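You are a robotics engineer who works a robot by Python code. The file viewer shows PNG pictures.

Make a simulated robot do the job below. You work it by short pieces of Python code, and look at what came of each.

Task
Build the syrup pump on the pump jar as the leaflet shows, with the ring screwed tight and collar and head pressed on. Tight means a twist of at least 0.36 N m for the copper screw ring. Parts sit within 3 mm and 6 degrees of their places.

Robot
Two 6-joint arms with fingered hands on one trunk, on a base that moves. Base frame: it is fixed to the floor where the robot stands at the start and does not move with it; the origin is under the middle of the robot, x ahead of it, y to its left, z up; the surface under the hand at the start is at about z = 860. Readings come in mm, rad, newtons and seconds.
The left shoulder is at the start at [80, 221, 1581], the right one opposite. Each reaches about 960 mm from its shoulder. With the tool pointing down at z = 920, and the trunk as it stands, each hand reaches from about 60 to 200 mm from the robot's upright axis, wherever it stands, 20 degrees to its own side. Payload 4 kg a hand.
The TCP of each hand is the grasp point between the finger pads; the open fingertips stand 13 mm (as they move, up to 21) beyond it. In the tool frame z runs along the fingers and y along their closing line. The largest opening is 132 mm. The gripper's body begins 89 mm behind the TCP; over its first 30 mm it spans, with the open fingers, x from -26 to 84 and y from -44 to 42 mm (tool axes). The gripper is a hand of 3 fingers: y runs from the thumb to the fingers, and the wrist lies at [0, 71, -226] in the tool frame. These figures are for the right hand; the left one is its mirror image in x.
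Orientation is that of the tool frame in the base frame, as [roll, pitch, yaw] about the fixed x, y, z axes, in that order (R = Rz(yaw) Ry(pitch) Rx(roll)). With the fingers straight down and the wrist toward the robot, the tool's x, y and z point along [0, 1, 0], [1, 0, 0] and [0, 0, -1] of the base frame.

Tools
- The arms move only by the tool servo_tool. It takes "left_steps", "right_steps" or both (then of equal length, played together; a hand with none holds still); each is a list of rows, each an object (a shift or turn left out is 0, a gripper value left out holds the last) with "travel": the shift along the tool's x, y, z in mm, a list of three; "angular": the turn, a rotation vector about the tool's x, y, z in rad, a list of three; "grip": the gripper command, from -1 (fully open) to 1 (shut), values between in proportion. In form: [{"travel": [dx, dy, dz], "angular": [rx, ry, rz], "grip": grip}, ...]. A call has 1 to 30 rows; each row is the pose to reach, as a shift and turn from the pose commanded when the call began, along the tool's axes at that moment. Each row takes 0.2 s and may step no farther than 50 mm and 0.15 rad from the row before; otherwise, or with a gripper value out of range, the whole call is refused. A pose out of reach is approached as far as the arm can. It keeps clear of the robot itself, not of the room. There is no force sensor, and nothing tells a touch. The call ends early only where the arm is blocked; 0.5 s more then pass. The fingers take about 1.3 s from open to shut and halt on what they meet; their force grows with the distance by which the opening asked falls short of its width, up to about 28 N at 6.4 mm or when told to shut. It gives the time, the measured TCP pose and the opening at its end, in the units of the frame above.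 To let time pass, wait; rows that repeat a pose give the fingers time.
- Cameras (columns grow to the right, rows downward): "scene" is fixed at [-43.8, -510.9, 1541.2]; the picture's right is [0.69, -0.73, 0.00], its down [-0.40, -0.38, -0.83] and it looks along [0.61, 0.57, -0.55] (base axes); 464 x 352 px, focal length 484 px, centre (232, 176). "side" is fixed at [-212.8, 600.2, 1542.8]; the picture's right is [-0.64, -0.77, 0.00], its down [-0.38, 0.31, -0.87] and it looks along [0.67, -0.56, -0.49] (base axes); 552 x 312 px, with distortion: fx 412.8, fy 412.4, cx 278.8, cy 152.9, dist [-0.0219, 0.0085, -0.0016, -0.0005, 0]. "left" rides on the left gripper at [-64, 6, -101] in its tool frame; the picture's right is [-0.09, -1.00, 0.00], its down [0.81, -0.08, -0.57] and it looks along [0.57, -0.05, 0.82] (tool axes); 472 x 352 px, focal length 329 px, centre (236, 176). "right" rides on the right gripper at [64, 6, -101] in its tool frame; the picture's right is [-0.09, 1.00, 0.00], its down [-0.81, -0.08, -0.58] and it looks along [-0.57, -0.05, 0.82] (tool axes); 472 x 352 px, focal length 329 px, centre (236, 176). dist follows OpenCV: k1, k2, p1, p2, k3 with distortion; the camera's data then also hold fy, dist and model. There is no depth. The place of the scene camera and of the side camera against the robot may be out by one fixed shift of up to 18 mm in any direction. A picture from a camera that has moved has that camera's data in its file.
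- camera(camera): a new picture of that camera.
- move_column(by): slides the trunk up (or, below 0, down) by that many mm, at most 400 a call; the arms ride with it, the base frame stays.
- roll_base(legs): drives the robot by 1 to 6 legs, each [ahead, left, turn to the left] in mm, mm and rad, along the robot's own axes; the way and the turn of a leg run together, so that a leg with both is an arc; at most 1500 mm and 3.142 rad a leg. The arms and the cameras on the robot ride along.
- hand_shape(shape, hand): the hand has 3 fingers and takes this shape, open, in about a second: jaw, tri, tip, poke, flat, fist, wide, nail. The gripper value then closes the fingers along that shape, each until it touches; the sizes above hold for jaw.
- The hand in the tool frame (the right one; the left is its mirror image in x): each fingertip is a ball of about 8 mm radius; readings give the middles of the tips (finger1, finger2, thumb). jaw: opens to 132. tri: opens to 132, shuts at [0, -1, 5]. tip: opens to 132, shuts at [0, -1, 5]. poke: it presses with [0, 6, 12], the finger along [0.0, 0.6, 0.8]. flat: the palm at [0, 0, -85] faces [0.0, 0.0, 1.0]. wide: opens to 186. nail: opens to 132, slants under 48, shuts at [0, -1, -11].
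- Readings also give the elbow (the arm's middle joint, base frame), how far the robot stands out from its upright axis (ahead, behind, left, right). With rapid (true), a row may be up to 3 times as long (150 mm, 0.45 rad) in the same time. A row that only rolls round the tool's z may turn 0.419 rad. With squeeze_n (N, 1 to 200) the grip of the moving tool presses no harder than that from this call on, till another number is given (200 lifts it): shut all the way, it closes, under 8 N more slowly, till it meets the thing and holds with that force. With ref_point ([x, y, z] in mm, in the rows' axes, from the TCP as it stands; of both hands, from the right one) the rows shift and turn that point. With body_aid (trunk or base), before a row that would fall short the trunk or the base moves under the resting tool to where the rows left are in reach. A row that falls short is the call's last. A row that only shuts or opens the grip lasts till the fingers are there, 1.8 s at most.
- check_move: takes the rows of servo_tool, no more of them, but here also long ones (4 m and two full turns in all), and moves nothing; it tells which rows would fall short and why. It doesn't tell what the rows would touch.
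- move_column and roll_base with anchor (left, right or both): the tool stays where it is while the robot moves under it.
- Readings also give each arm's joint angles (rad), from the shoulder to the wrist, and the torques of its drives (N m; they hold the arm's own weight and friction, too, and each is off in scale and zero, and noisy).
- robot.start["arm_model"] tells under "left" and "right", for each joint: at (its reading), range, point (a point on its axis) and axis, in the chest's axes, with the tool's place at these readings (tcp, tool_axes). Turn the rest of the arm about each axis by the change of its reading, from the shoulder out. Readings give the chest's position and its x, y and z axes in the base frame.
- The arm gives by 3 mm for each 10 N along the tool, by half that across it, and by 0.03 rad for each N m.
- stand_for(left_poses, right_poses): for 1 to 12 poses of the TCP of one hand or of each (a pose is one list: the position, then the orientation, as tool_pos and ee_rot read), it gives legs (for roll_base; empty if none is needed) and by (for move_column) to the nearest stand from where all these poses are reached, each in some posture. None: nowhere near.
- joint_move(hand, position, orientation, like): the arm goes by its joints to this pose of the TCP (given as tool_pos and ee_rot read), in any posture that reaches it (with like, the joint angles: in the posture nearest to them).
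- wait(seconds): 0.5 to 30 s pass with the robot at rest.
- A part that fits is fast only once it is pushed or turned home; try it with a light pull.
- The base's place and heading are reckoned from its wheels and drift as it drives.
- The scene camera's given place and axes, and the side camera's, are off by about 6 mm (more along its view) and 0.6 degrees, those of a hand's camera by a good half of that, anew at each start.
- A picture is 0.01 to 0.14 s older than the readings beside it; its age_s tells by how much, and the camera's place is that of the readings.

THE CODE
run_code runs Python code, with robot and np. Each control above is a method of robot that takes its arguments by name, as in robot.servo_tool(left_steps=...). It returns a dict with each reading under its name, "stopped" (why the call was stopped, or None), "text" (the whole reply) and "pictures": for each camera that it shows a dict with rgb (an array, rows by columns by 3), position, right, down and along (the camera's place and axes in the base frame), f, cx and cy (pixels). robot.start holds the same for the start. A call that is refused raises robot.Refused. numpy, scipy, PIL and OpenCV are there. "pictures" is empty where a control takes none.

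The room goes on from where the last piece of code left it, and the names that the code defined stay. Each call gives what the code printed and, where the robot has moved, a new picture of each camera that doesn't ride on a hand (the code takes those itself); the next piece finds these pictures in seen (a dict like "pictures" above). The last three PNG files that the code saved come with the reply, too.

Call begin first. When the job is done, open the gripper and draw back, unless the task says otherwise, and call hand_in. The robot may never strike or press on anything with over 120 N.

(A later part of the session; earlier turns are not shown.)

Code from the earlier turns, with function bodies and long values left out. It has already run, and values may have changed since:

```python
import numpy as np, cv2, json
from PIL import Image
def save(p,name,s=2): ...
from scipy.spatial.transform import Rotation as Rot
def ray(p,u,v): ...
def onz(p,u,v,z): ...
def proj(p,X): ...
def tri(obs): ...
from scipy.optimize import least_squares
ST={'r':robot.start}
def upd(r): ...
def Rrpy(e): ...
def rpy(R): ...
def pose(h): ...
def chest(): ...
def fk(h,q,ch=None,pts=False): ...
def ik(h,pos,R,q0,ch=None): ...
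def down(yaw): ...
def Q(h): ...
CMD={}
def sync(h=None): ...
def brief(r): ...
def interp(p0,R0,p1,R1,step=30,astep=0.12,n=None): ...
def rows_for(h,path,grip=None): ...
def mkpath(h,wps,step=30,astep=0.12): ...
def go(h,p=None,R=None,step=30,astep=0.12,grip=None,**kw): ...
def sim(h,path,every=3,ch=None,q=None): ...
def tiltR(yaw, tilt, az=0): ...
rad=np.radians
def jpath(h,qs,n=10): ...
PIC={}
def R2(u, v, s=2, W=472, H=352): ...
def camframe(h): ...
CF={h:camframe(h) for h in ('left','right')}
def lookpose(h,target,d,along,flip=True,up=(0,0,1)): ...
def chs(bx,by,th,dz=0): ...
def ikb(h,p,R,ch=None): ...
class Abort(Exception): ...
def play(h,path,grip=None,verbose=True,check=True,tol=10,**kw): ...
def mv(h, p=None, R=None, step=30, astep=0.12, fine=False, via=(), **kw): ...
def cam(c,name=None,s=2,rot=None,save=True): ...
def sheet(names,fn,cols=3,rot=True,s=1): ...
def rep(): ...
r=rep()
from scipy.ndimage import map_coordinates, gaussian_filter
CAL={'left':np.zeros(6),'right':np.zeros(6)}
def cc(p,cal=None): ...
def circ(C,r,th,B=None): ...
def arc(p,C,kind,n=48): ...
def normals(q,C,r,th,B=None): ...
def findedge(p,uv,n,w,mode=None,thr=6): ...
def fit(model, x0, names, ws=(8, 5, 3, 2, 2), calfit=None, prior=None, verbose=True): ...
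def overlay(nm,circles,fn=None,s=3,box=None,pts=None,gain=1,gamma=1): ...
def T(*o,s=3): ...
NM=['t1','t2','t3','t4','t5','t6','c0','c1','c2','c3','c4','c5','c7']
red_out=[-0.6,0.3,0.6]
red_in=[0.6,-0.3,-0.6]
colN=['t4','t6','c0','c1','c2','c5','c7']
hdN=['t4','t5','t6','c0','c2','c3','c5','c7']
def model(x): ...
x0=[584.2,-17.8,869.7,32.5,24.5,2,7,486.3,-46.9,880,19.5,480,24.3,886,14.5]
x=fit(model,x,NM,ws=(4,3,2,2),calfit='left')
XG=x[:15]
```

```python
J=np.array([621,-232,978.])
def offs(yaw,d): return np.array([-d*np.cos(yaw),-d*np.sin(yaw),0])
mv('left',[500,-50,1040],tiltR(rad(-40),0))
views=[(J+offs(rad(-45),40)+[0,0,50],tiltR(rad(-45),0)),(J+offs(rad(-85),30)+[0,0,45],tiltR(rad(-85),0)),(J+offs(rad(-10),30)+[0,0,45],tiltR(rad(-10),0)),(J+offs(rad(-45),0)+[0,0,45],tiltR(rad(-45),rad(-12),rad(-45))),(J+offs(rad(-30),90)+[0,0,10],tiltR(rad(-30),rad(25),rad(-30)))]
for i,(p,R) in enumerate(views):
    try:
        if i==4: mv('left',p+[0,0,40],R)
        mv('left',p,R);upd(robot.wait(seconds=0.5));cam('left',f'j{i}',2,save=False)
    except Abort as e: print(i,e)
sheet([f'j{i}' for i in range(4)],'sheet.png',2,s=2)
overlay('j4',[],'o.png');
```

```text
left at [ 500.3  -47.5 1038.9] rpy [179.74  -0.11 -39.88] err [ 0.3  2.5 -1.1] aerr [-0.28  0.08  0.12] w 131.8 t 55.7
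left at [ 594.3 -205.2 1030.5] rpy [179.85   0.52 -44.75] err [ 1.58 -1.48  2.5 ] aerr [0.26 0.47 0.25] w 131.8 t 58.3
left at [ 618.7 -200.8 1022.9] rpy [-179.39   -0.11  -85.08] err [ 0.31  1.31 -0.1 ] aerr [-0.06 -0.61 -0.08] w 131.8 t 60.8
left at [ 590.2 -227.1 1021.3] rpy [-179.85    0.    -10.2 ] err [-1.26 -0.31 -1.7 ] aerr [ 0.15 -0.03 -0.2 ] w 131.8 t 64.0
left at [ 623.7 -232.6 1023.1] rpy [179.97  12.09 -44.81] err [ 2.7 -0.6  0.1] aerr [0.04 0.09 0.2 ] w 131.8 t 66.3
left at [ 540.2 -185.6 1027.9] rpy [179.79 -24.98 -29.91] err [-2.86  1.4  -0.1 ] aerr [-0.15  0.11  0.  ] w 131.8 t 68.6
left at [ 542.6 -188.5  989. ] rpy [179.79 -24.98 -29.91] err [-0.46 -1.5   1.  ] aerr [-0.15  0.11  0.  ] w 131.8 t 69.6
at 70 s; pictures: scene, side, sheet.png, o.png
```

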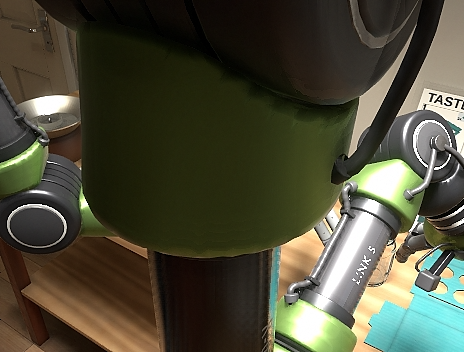

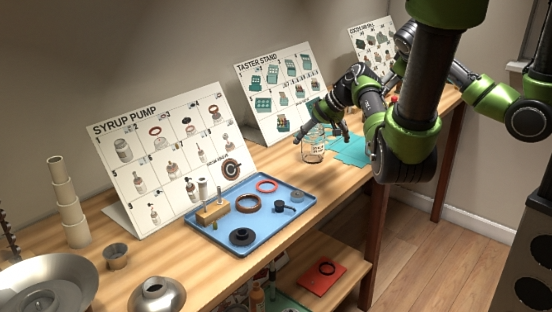

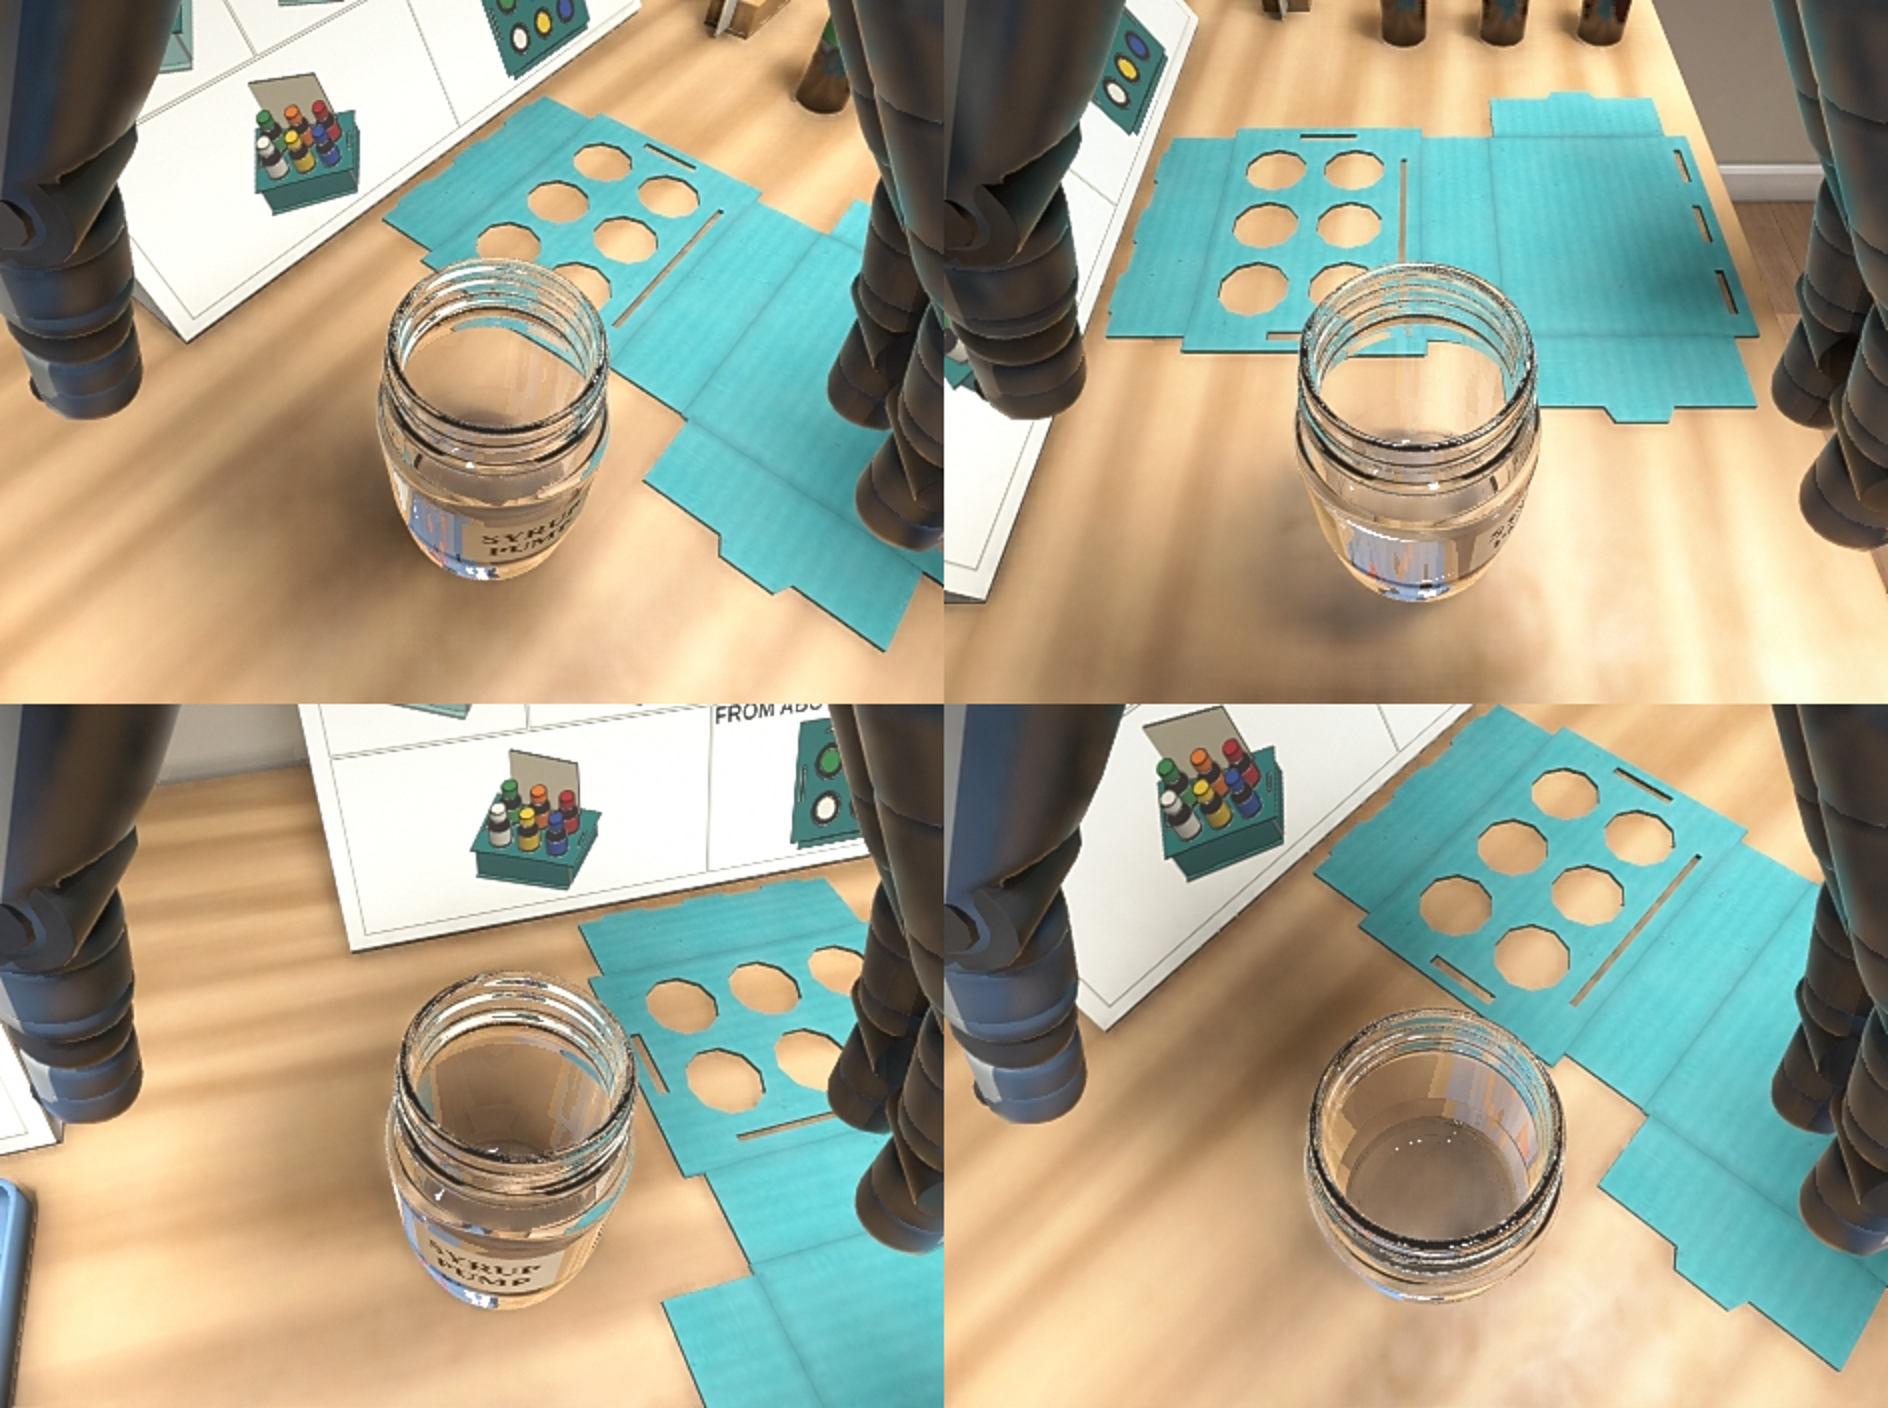

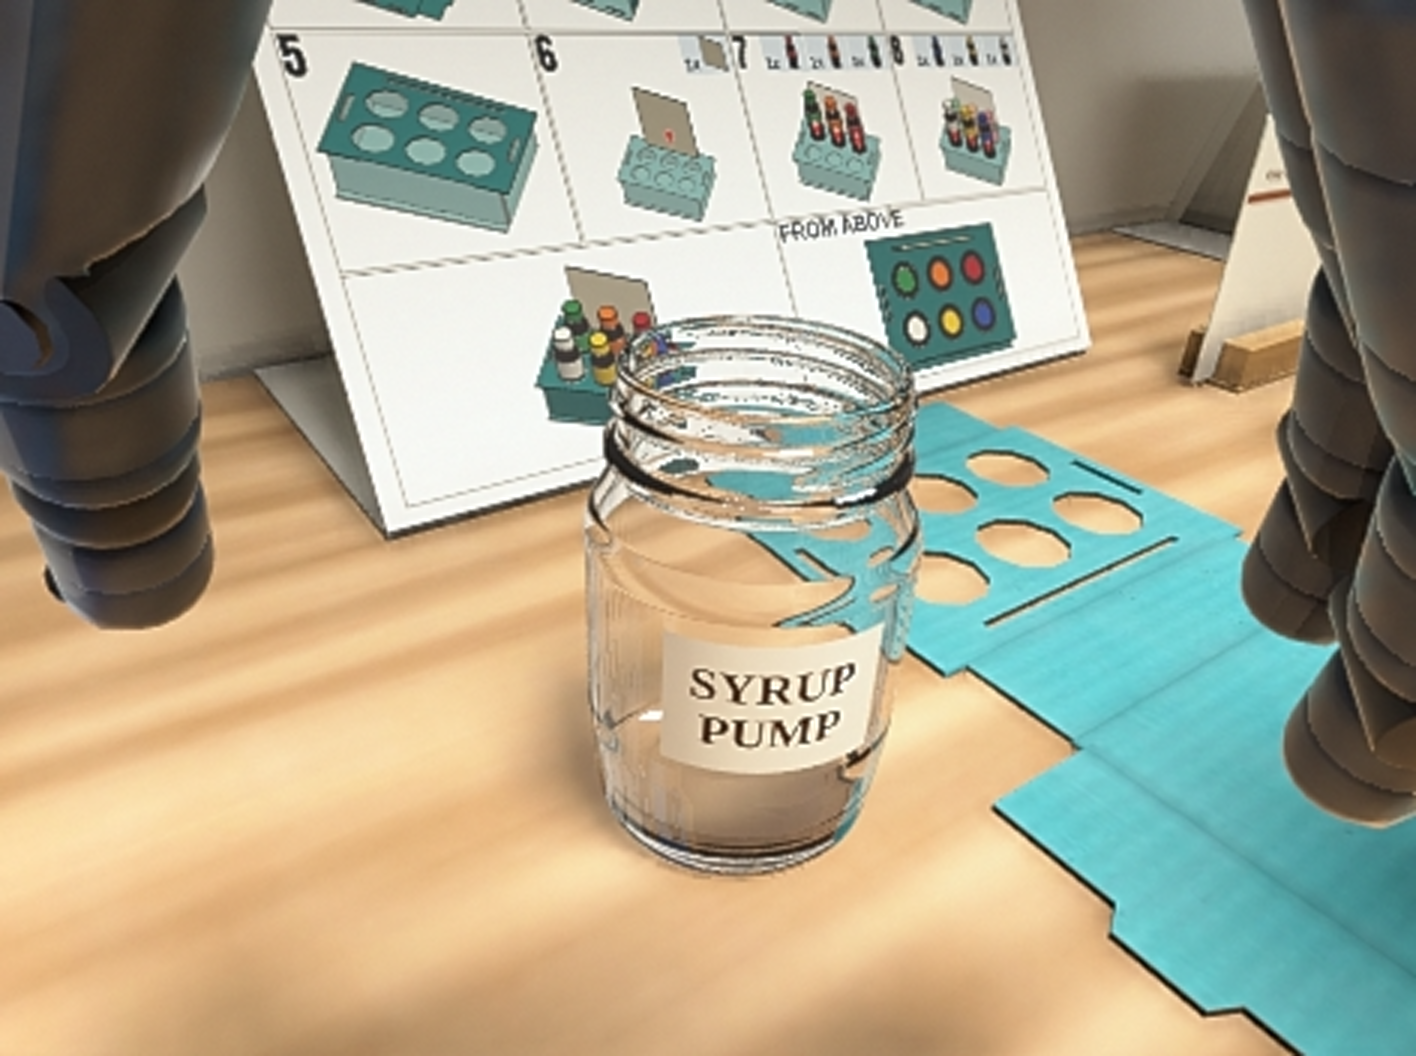

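```python
def fitpts(obs,x0,model=lambda x:(x[:3],x[3])):
    th=np.linspace(0,2*np.pi,1441)
    def res(x):
        out=[]
        C,r=model(x)
        for nm,s,pts in obs:
            uv=proj(cc(PIC[nm]),circ(C,r,th))
            for u,v in pts:
                P=np.array(R2(u,v,s));d=uv-P;i=np.argmin((d**2).sum(1));t=uv[(i+1)%1440]-uv[i%1440];t/=np.linalg.norm(t)
                out.append(t[0]*d[i,1]-t[1]*d[i,0])
        return np.array(out)
    s=least_squares(res,x0,diff_step=1e-5);print('res',s.fun.round(1));return s.x
o=lambda pts,a,b:[(u-a,v-b) for u,v in pts]
xj=fitpts([('j0',2,[(497,258),(387,345),(607,345),(497,435)]),('j1',2,o([(1420,262),(1302,355),(1536,355),(1420,452)],944,0)),('j2',2,o([(516,970),(398,1070),(635,1070),(516,1165)],0,704)),('j3',2,o([(1435,1008),(1311,1130),(1561,1130),(1435,1250)],944,704)),('j4',3,[(765,313),(616,378),(914,385),(765,443)])],[621,-232,978,32]);print(xj)
sheet([overlay(f'j{i}',[(xj[:3],xj[3])],s=4,box=(xj[:3],75)) for i in range(5)],'o.png',3,rot=False)
```

```text
res [ 0.7  1.9 -2.3 -0.2 -1.3  0.4 -0.4  2.1 -1.  -2.5  1.9  0.5 -0.6  0.8  0.8  1.3 -3.3 -2.   1.1 -4.2]
[ 628.83 -240.71  975.75   31.61]
at 70 s; pictures: o.png
```

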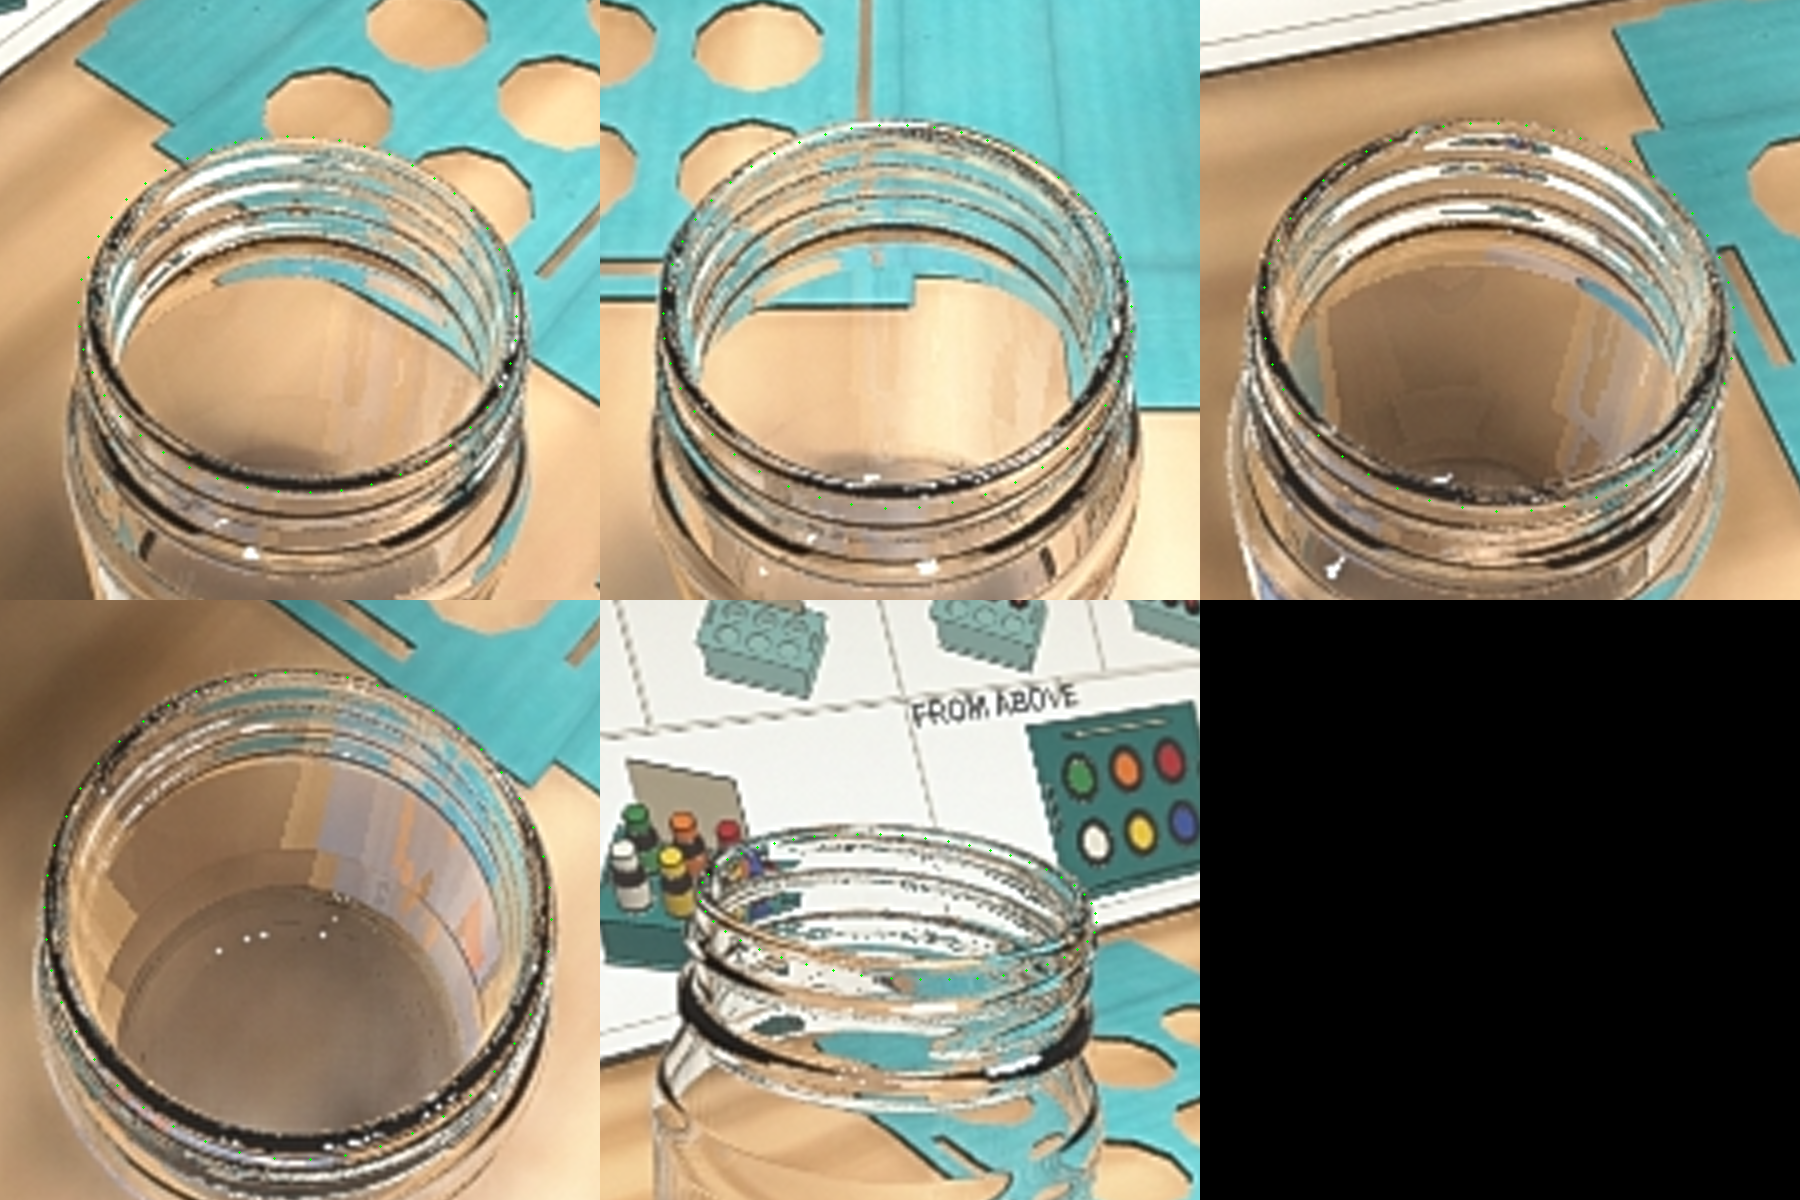

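```python
J=np.array([628.8,-240.7,976.3])
mv('left',[530,-170,1040],tiltR(rad(-40),rad(10),rad(-30)))
mv('left',[500,-40,1000],tiltR(rad(-40),0))
def grip(h,g,n=1,**kw):
    r=upd(robot.servo_tool(**{h+'_steps':[{'grip':float(g)}]*n},**kw));return r
def tips(h): return np.array(ST['r'][h+'_fingertips'])
TAB={}
for sh in ('tri','tip','nail','jaw'):
    r=upd(robot.hand_shape(shape=sh,hand='left'));TAB[sh]=[]
    for g in (-1,-0.5,-0.25,0,0.25,0.5,0.7,0.85,1):
        r=grip('left',g);TAB[sh].append((g,r['left_gripper_width'],tips('left')));print(sh,g,r['left_gripper_width'],tips('left').tolist())
        if g in (0.7,1): cam('left',f'h_{sh}{g}',save=False)
sheet([f'h_{sh}{g}' for g in (0.7,1) for sh in ('tri','tip','nail','jaw')],'sheet.png',4)
```

```text
left at [ 529.5 -169.7 1041.2] rpy [-178.08   -9.97  -40.11] err [-0.5  0.3  1.2] aerr [ 0.05 -0.2   0.07] w 131.8 t 71.2
left at [ 501.8  -41.3 1000.4] rpy [179.91  -0.06 -39.99] err [ 1.8 -1.3  0.4] aerr [-0.11  0.01  0.01] w 131.8 t 72.8
tri -1 131.8 [[-11.9, 73.3, 5.1], [12.3, 73.6, 4.9], [0.1, -75.5, 4.3]]
tri -0.5 98.3 [[-12.1, 55.8, 5.0], [11.3, 55.8, 5.0], [0.3, -58.3, 3.9]]
tri -0.25 82.4 [[-12.0, 49.2, 5.0], [11.9, 48.7, 6.0], [-0.3, -49.4, 3.9]]
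tri 0 58.0 [[-11.8, 38.2, 5.2], [12.2, 38.2, 4.9], [0.2, -37.3, 3.6]]
tri 0.25 49.2 [[-12.8, 31.3, 5.0], [11.8, 31.6, 4.0], [0.2, -33.2, 4.3]]
tri 0.5 32.5 [[-11.5, 24.3, 5.7], [12.5, 24.4, 4.8], [0.2, -23.8, 4.1]]
tri 0.7 20.1 [[-12.3, 16.3, 5.2], [11.9, 16.9, 4.7], [-0.1, -18.3, 3.2]]
tri 0.85 10.2 [[-11.9, 10.9, 4.4], [12.0, 11.2, 4.2], [-0.5, -10.7, 2.5]]
tri 1 0.1 [[-11.5, 1.6, 3.3], [11.8, 2.3, 3.0], [0.4, 0.2, 1.0]]
tip -1 131.2 [[-12.0, 73.4, 5.6], [12.2, 74.4, 5.3], [-0.2, -75.5, 3.8]]
tip -0.5 100.1 [[-12.7, 56.8, 5.7], [11.5, 57.1, 6.1], [-0.4, -58.1, 5.7]]
tip -0.25 75.9 [[-12.4, 45.9, 4.9], [12.0, 46.0, 5.4], [-0.1, -45.0, 4.2]]
tip 0 65.9 [[-12.1, 41.3, 5.1], [11.5, 40.9, 5.4], [0.3, -42.6, 4.1]]
tip 0.25 48.8 [[-12.0, 31.5, 5.5], [10.8, 31.8, 5.1], [-1.0, -33.6, 3.7]]
tip 0.5 32.6 [[-11.6, 22.7, 5.4], [12.0, 22.5, 4.6], [-0.2, -23.9, 3.8]]
tip 0.7 19.8 [[-12.7, 18.4, 5.5], [12.0, 16.1, 5.0], [-0.8, -19.1, 4.0]]
tip 0.85 10.5 [[-12.1, 10.4, 4.0], [12.5, 10.5, 4.7], [-0.9, -10.1, 1.5]]
tip 1 0.0 [[-11.9, 2.6, 4.2], [12.6, 2.7, 4.5], [0.4, -1.1, 2.2]]
nail -1 131.6 [[-12.0, 73.8, 4.4], [11.7, 73.3, 6.6], [0.2, -75.1, 3.7]]
nail -0.5 99.1 [[-11.5, 57.0, 6.4], [12.2, 56.1, 5.9], [-0.4, -58.2, 4.7]]
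nail -0.25 82.6 [[-12.4, 48.8, 5.6], [12.6, 49.2, 6.4], [0.1, -49.6, 3.9]]
nail 0 66.7 [[-12.8, 38.0, 1.3], [12.5, 38.6, 2.6], [-0.4, -39.5, 1.0]]
nail 0.25 49.9 [[-12.2, 31.7, -8.8], [11.2, 32.5, -9.0], [-0.6, -32.6, -10.5]]
nail 0.5 33.9 [[-12.2, 23.5, -10.3], [12.0, 24.2, -10.6], [0.5, -25.9, -11.6]]
nail 0.7 19.9 [[-12.5, 17.1, -11.4], [11.9, 17.2, -10.8], [-0.1, -18.4, -11.9]]
nail 0.85 7.5 [[-11.4, 9.5, -13.4], [11.9, 9.1, -12.9], [-0.2, -8.8, -14.7]]
nail 1 0.0 [[-12.4, 2.7, -12.6], [12.5, 1.4, -13.7], [-0.1, -1.0, -16.9]]
jaw -1 132.2 [[-12.2, 74.1, 6.0], [11.5, 74.7, 5.5], [0.1, -75.5, 3.6]]
jaw -0.5 97.5 [[-12.4, 57.1, 4.8], [12.9, 57.3, 5.1], [-0.2, -57.7, 4.4]]
jaw -0.25 81.7 [[-12.3, 48.0, 5.1], [12.0, 48.9, 5.4], [0.4, -49.7, 3.8]]
jaw 0 65.5 [[-12.1, 39.9, 5.6], [11.7, 39.2, 5.2], [-0.5, -41.9, 3.7]]
jaw 0.25 49.1 [[-12.2, 33.0, 5.8], [11.7, 32.6, 4.9], [-0.1, -34.0, 4.2]]
jaw 0.5 31.4 [[-11.8, 23.4, 5.5], [12.2, 23.9, 4.1], [-0.3, -24.9, 4.2]]
jaw 0.7 18.6 [[-12.2, 16.8, 5.7], [11.9, 16.6, 4.9], [-0.2, -18.2, 4.0]]
jaw 0.85 9.3 [[-10.9, 10.9, 5.4], [12.5, 10.4, 4.0], [-0.3, -12.3, 2.3]]
jaw 1 0.0 [[-11.9, 2.9, 5.5], [12.5, 2.6, 4.0], [-0.4, -3.2, 2.7]]
at 119 s; pictures: scene, side, sheet.png
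```

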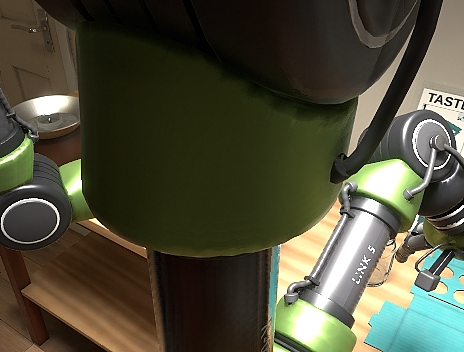

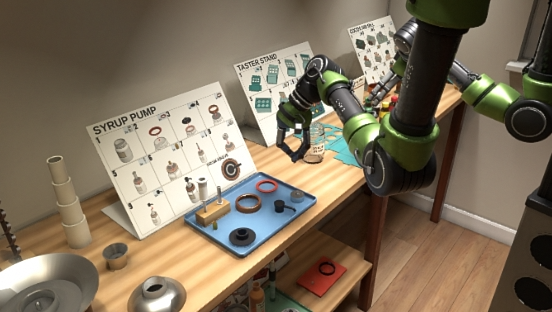

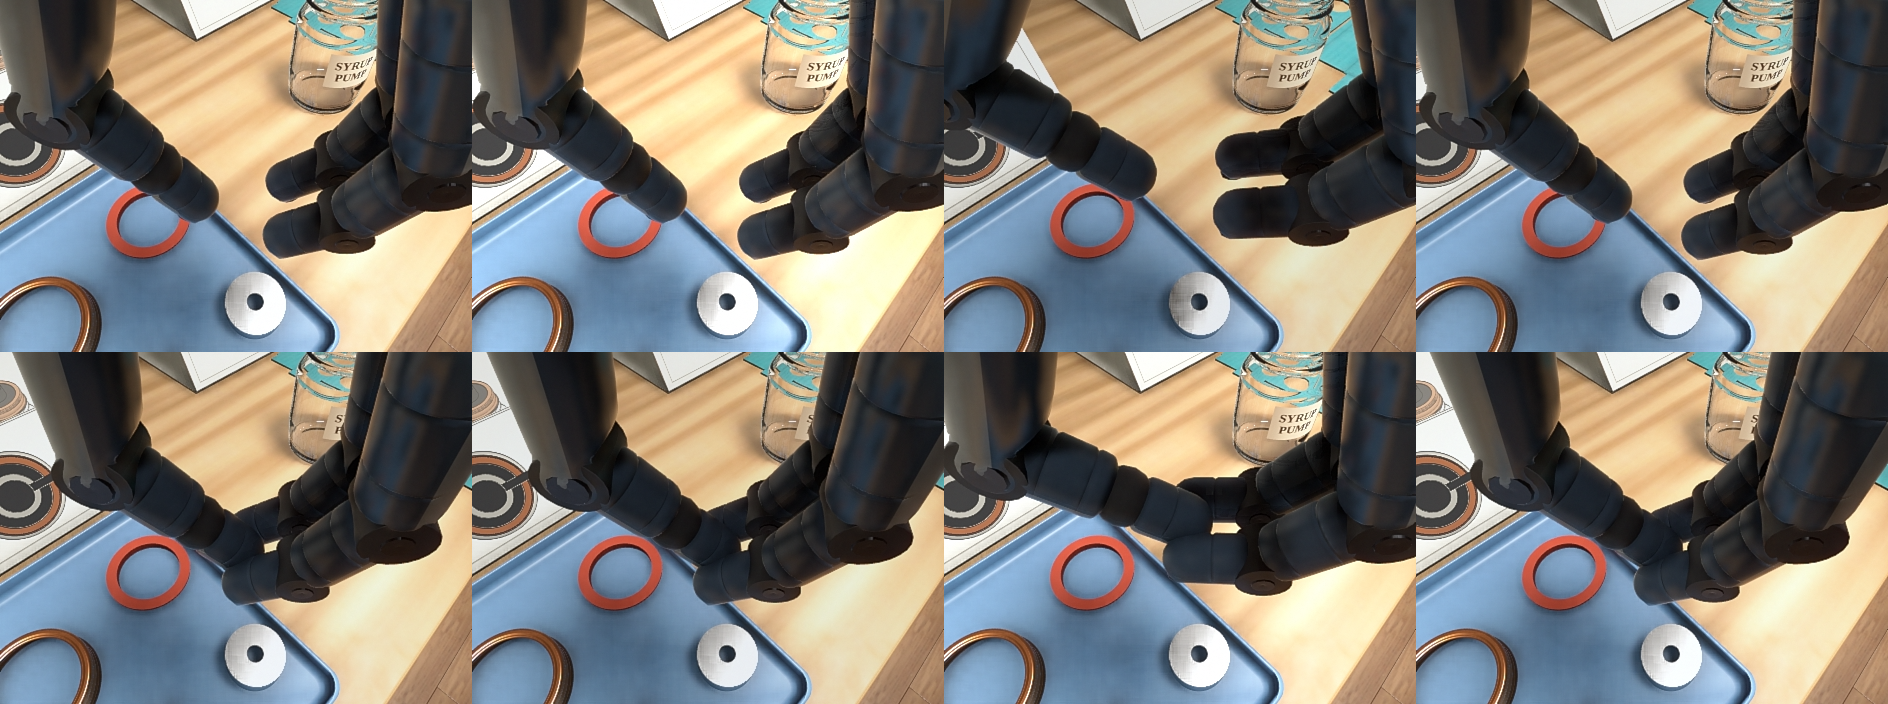

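```python
CF['left']=(np.array([-64.2,5.9,-100.2]),CF['left'][1]);CF['right']=(np.array([64.2,5.9,-100.2]),CF['right'][1])
def dirv(az,el): return np.array([np.cos(rad(az))*np.cos(rad(el)),np.sin(rad(az))*np.cos(rad(el)),np.sin(rad(el))])
grip('left',-0.25)
p,R=lookpose('right',J+[0,0,15],235,dirv(50,-14));print(p,np.degrees(rpy(R)),ikb('right',p,R))
mv('right',p+[0,0,40],R);mv('right',p,R);upd(robot.wait(seconds=0.5));cam('right','ro',3)
overlay('ro',[(J,31.8)],'ro.png')
q=cc(PIC['c4'])
for uv in ((222,100),(262,150),(330,250),(380,320),(100,160),(180,120)): print(onz(q,*R2(*uv,1),873))
overlay('c4',[(XG[:3],32.3),([589,-16.6,871],40),([589,-16.6,871],49),([589,-16.6,871],57)],'o.png');
```

```text
[ 555.73 -327.79 1014.63] [-175.43   40.69 -123.03] (array([ 0.04, -0.18,  0.  ,  1.91,  0.06, -0.74, -2.32]), np.float64(4.888618132479567e-12))
right at [ 556.6 -327.4 1056.4] rpy [-175.61   40.45 -123.01] err [0.87 0.39 1.77] aerr [-0.12  0.25  0.14] w 132.0 t 124.8
right at [ 554.6 -328.3 1014.3] rpy [-175.5    40.97 -123.24] err [-1.13 -0.51 -0.33] aerr [ 0.26 -0.11 -0.16] w 132.0 t 125.7
[655.74 -39.83 873.  ]
[612.9  -48.34 873.  ]
[543.31 -56.43 873.  ]
[502.37 -62.29 873.  ]
[641.02  42.69 873.  ]
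[650.71  -9.25 873.  ]
at 126 s; pictures: scene, side, ro.png, o.png
```

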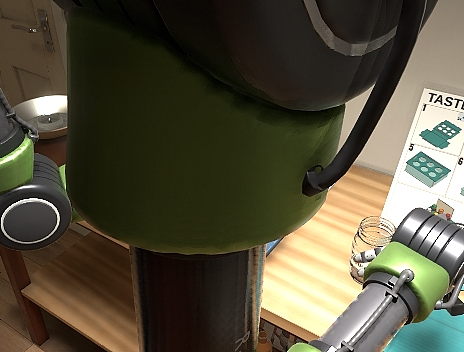

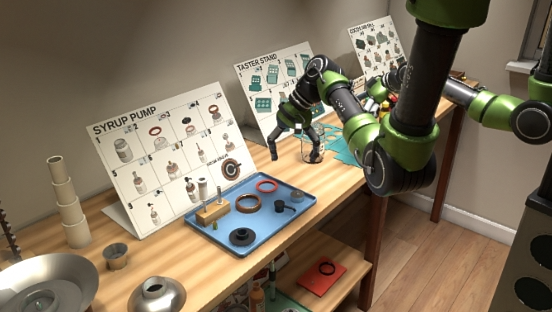

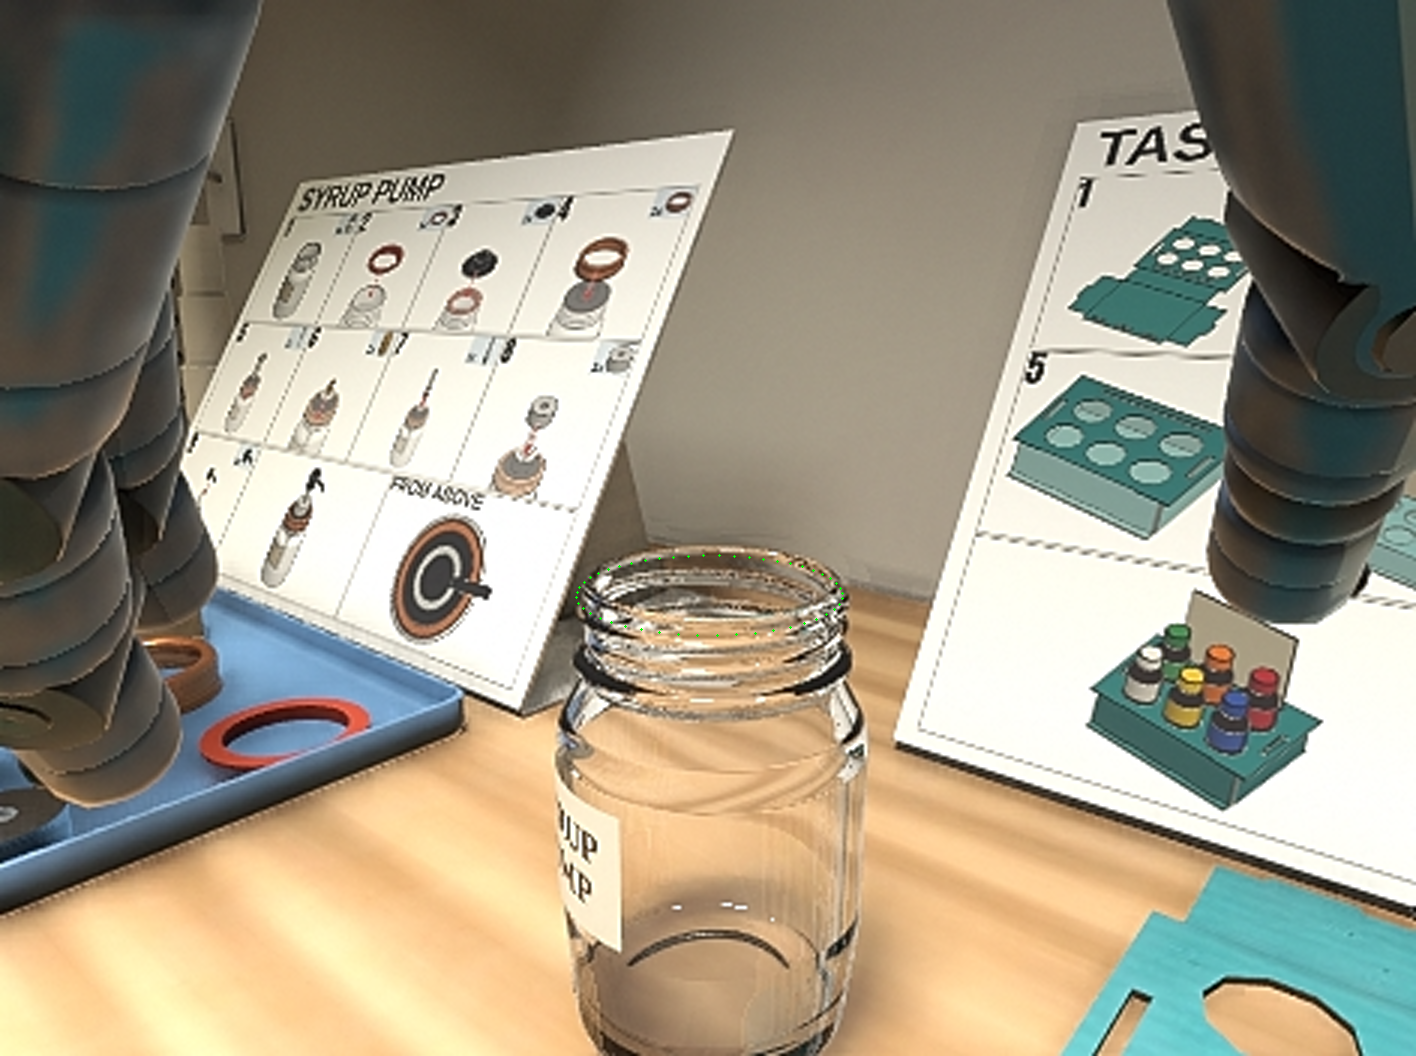

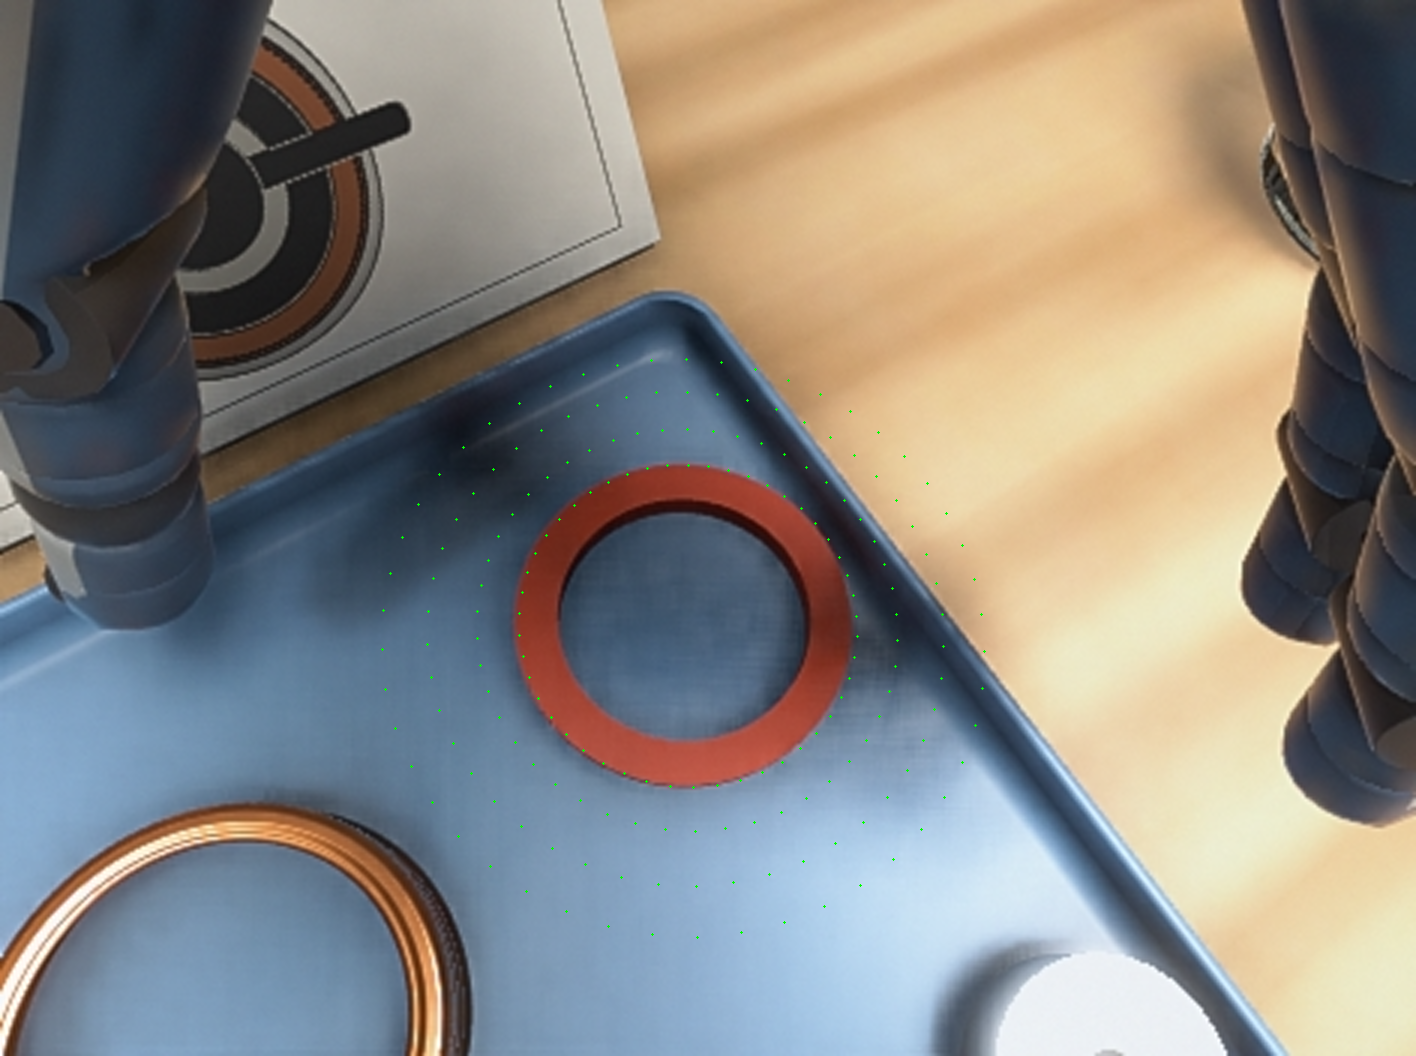

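```python
L=[p for p in PIC.values() if p.get('hand')=='left' and 'pose' in p]
tn=np.mean([p['pose'][1].T@(p['position']-p['pose'][0]) for p in L],0)
Cn=Rot.from_matrix([p['pose'][1].T@np.c_[p['right'],p['down'],p['along']] for p in L]).mean().as_matrix();print(tn,Cn)
CF['left']=(np.array([-64.2,5.9,-100.4]),Cn)
def camtool(p):
    t,C=CF[p['hand']];U,_,Vt=np.linalg.svd(np.c_[p['right'],p['down'],p['along']]@C.T);R=U@Vt
    return np.array(p['position'])-R@t,R
def gw(w): return 1-2*w/132.
def shift(h,d,n=1,step=10,R=None,**kw):
    p,R0=CMD[h];path=interp(p,R0,p+np.array(d,float),R0 if R is None else R,step,0.1)
    return play(h,path+[path[-1]]*(n-1),**kw)
def snap(name,h='left',w=0.5,**kw):
    if w: upd(robot.wait(seconds=w))
    return cam(h,name,save=False)
G=XG[:3].copy()
grip('left',gw(74))
Rg=down(rad(-65))
mv('left',[G[0],G[1],930],Rg);mv('left',[G[0],G[1],897],Rg)
snap('g0')
def gmodel(x,z=870):
    return [([x[0],x[1],z],32.3,'far',red_out),([x[0],x[1],z],24.4,'near',red_in),([x[0],x[1],z-2],32.3,'near',red_out),([x[0],x[1],z-6.4],24.4,(-60,60),red_in)]
x=fit(lambda x:gmodel(x,x[2]),G,['g0']);print(x)
x=fit(gmodel,G[:2],['g0']);print(x,camtool(PIC['g0'])[0],pose('left')[0],ST['r']['left_gripper_width'],tips('left'))
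overlay('g0',gmodel(x),'o.png');
```

```text
[-65.27   5.6  -99.87] [[-0.09  0.81  0.57]
 [-1.   -0.08 -0.05]
 [ 0.   -0.58  0.82]]
left at [587.7 -18.  929.9] rpy [179.79  -0.17 -64.74] err [-1.24 -1.43 -0.1 ] aerr [-0.24  0.11  0.26] w 73.9 t 129.4
left at [588.  -14.3 899. ] rpy [-179.68    0.06  -65.37] err [-0.94  2.27  2.  ] aerr [ 0.19 -0.27 -0.37] w 73.9 t 130.3
med res {'g0': 0.12}
[589.41 -15.81 868.52]
med res {'g0': 0.83}
[589.23 -15.43] [587.41 -14.06 895.54] [587.9 -14.4 898.6] 73.9 [[-12.3  45.1   4.5]
 [ 12.1  45.2   5.2]
 [ -0.2 -45.4   4.1]]
at 131 s; pictures: scene, side, o.png
```

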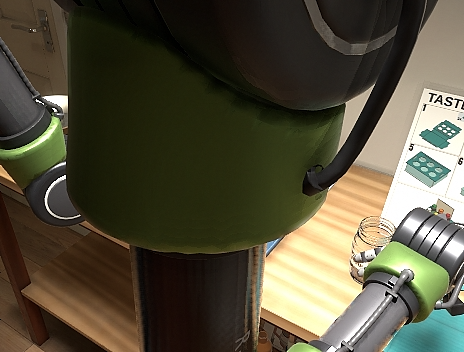

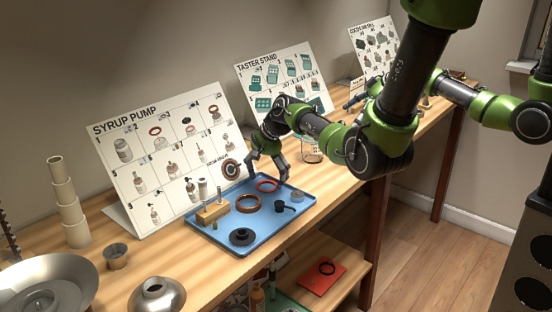

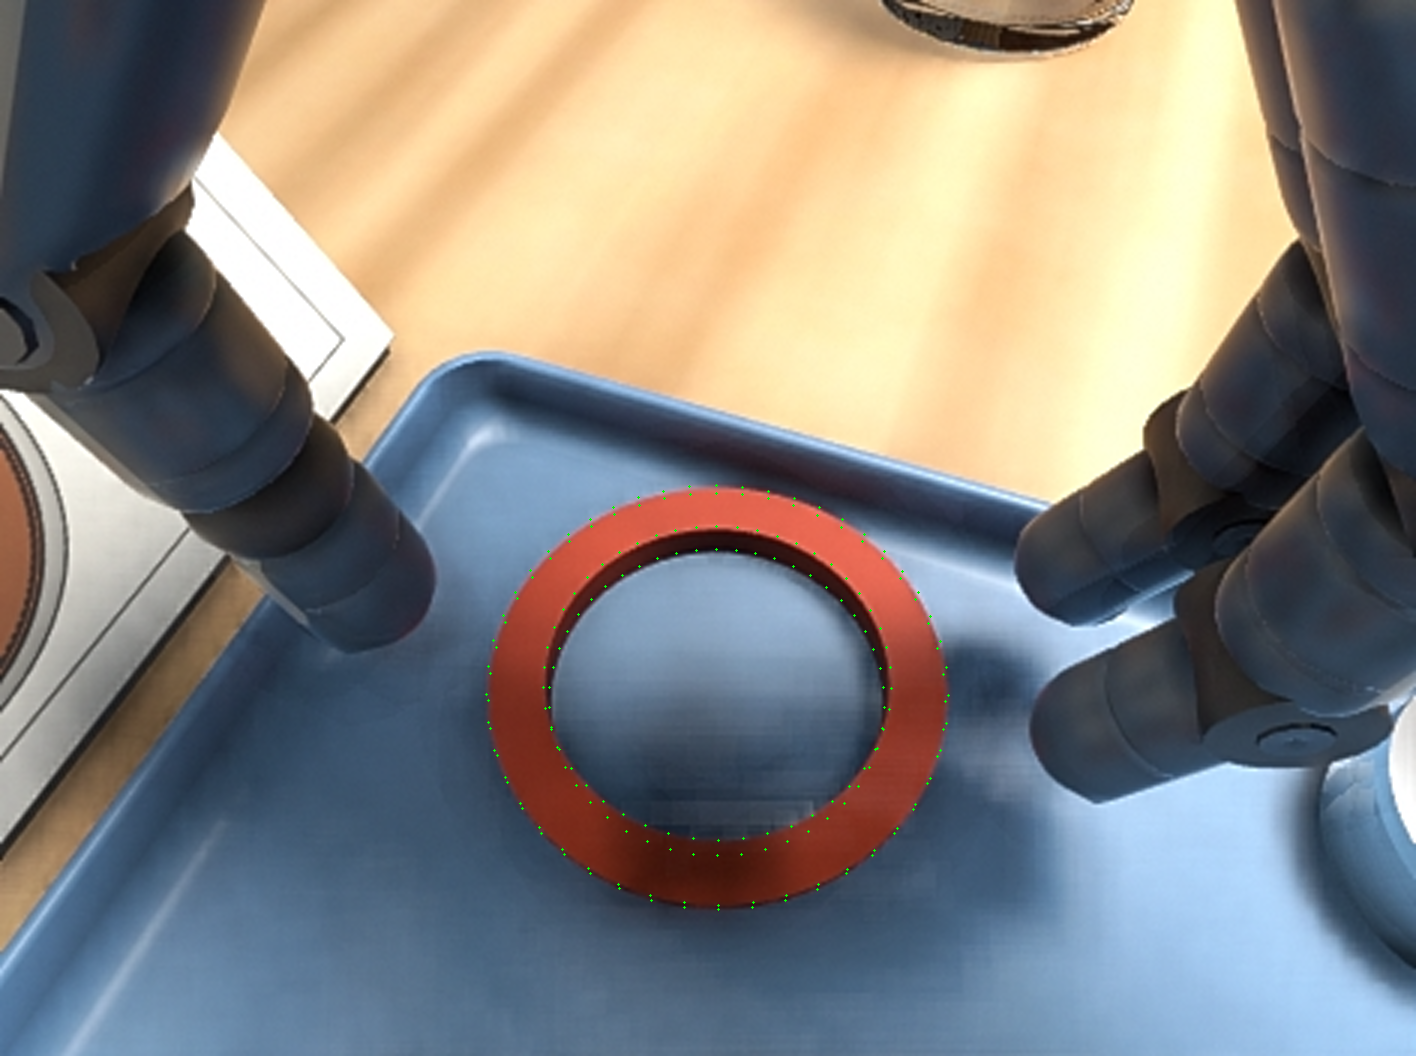

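```python
def gfit(nm,x0):
    x=fit(lambda x:gmodel(x,x[2]),x0,[nm],verbose=False);P,R=camtool(PIC[nm]);print('gasket',x,'rel',x-P,'tool',R.T@(x-P),'P',P);return x,x-P
shift('left',[2,-1.7,-14],n=2,step=7)
snap('g1');x,d=gfit('g1',G)
shift('left',[d[0],d[1],d[2]+6.3],n=2,step=3)
snap('g2');x,d=gfit('g2',G);print(tips('left'),ST['r']['left_joint torques'])
overlay('g2',gmodel(x,x[2]),'o.png');
```

```text
left at [591.3 -17.3 882.9] rpy [-179.68    0.06  -65.37] err [ 0.36  0.97 -0.1 ] aerr [ 0.19 -0.27 -0.37] w 73.9 t 132.0
gasket [590.05 -16.34 868.82] rel [ -0.67   0.17 -12.69] tool [-0.41  0.61 12.69] P [590.72 -16.51 881.51]
left at [590.7 -17.3 877.7] rpy [-179.85    0.06  -65.43] err [0.43 0.8  1.09] aerr [ 0.11 -0.11 -0.43] w 73.9 t 133.4
gasket [589.41 -16.42 869.42] rel [-0.32  0.12 -8.73] tool [-0.22  0.23  8.73] P [589.73 -16.54 878.15]
[[-12.3  45.1   4.5]
 [ 12.1  45.2   5.2]
 [ -0.2 -45.4   4.1]] [-0.89, 8.77, -0.14, 6.6, 0.13, 0.37, 0.17]
at 134 s; pictures: scene, side, o.png
```

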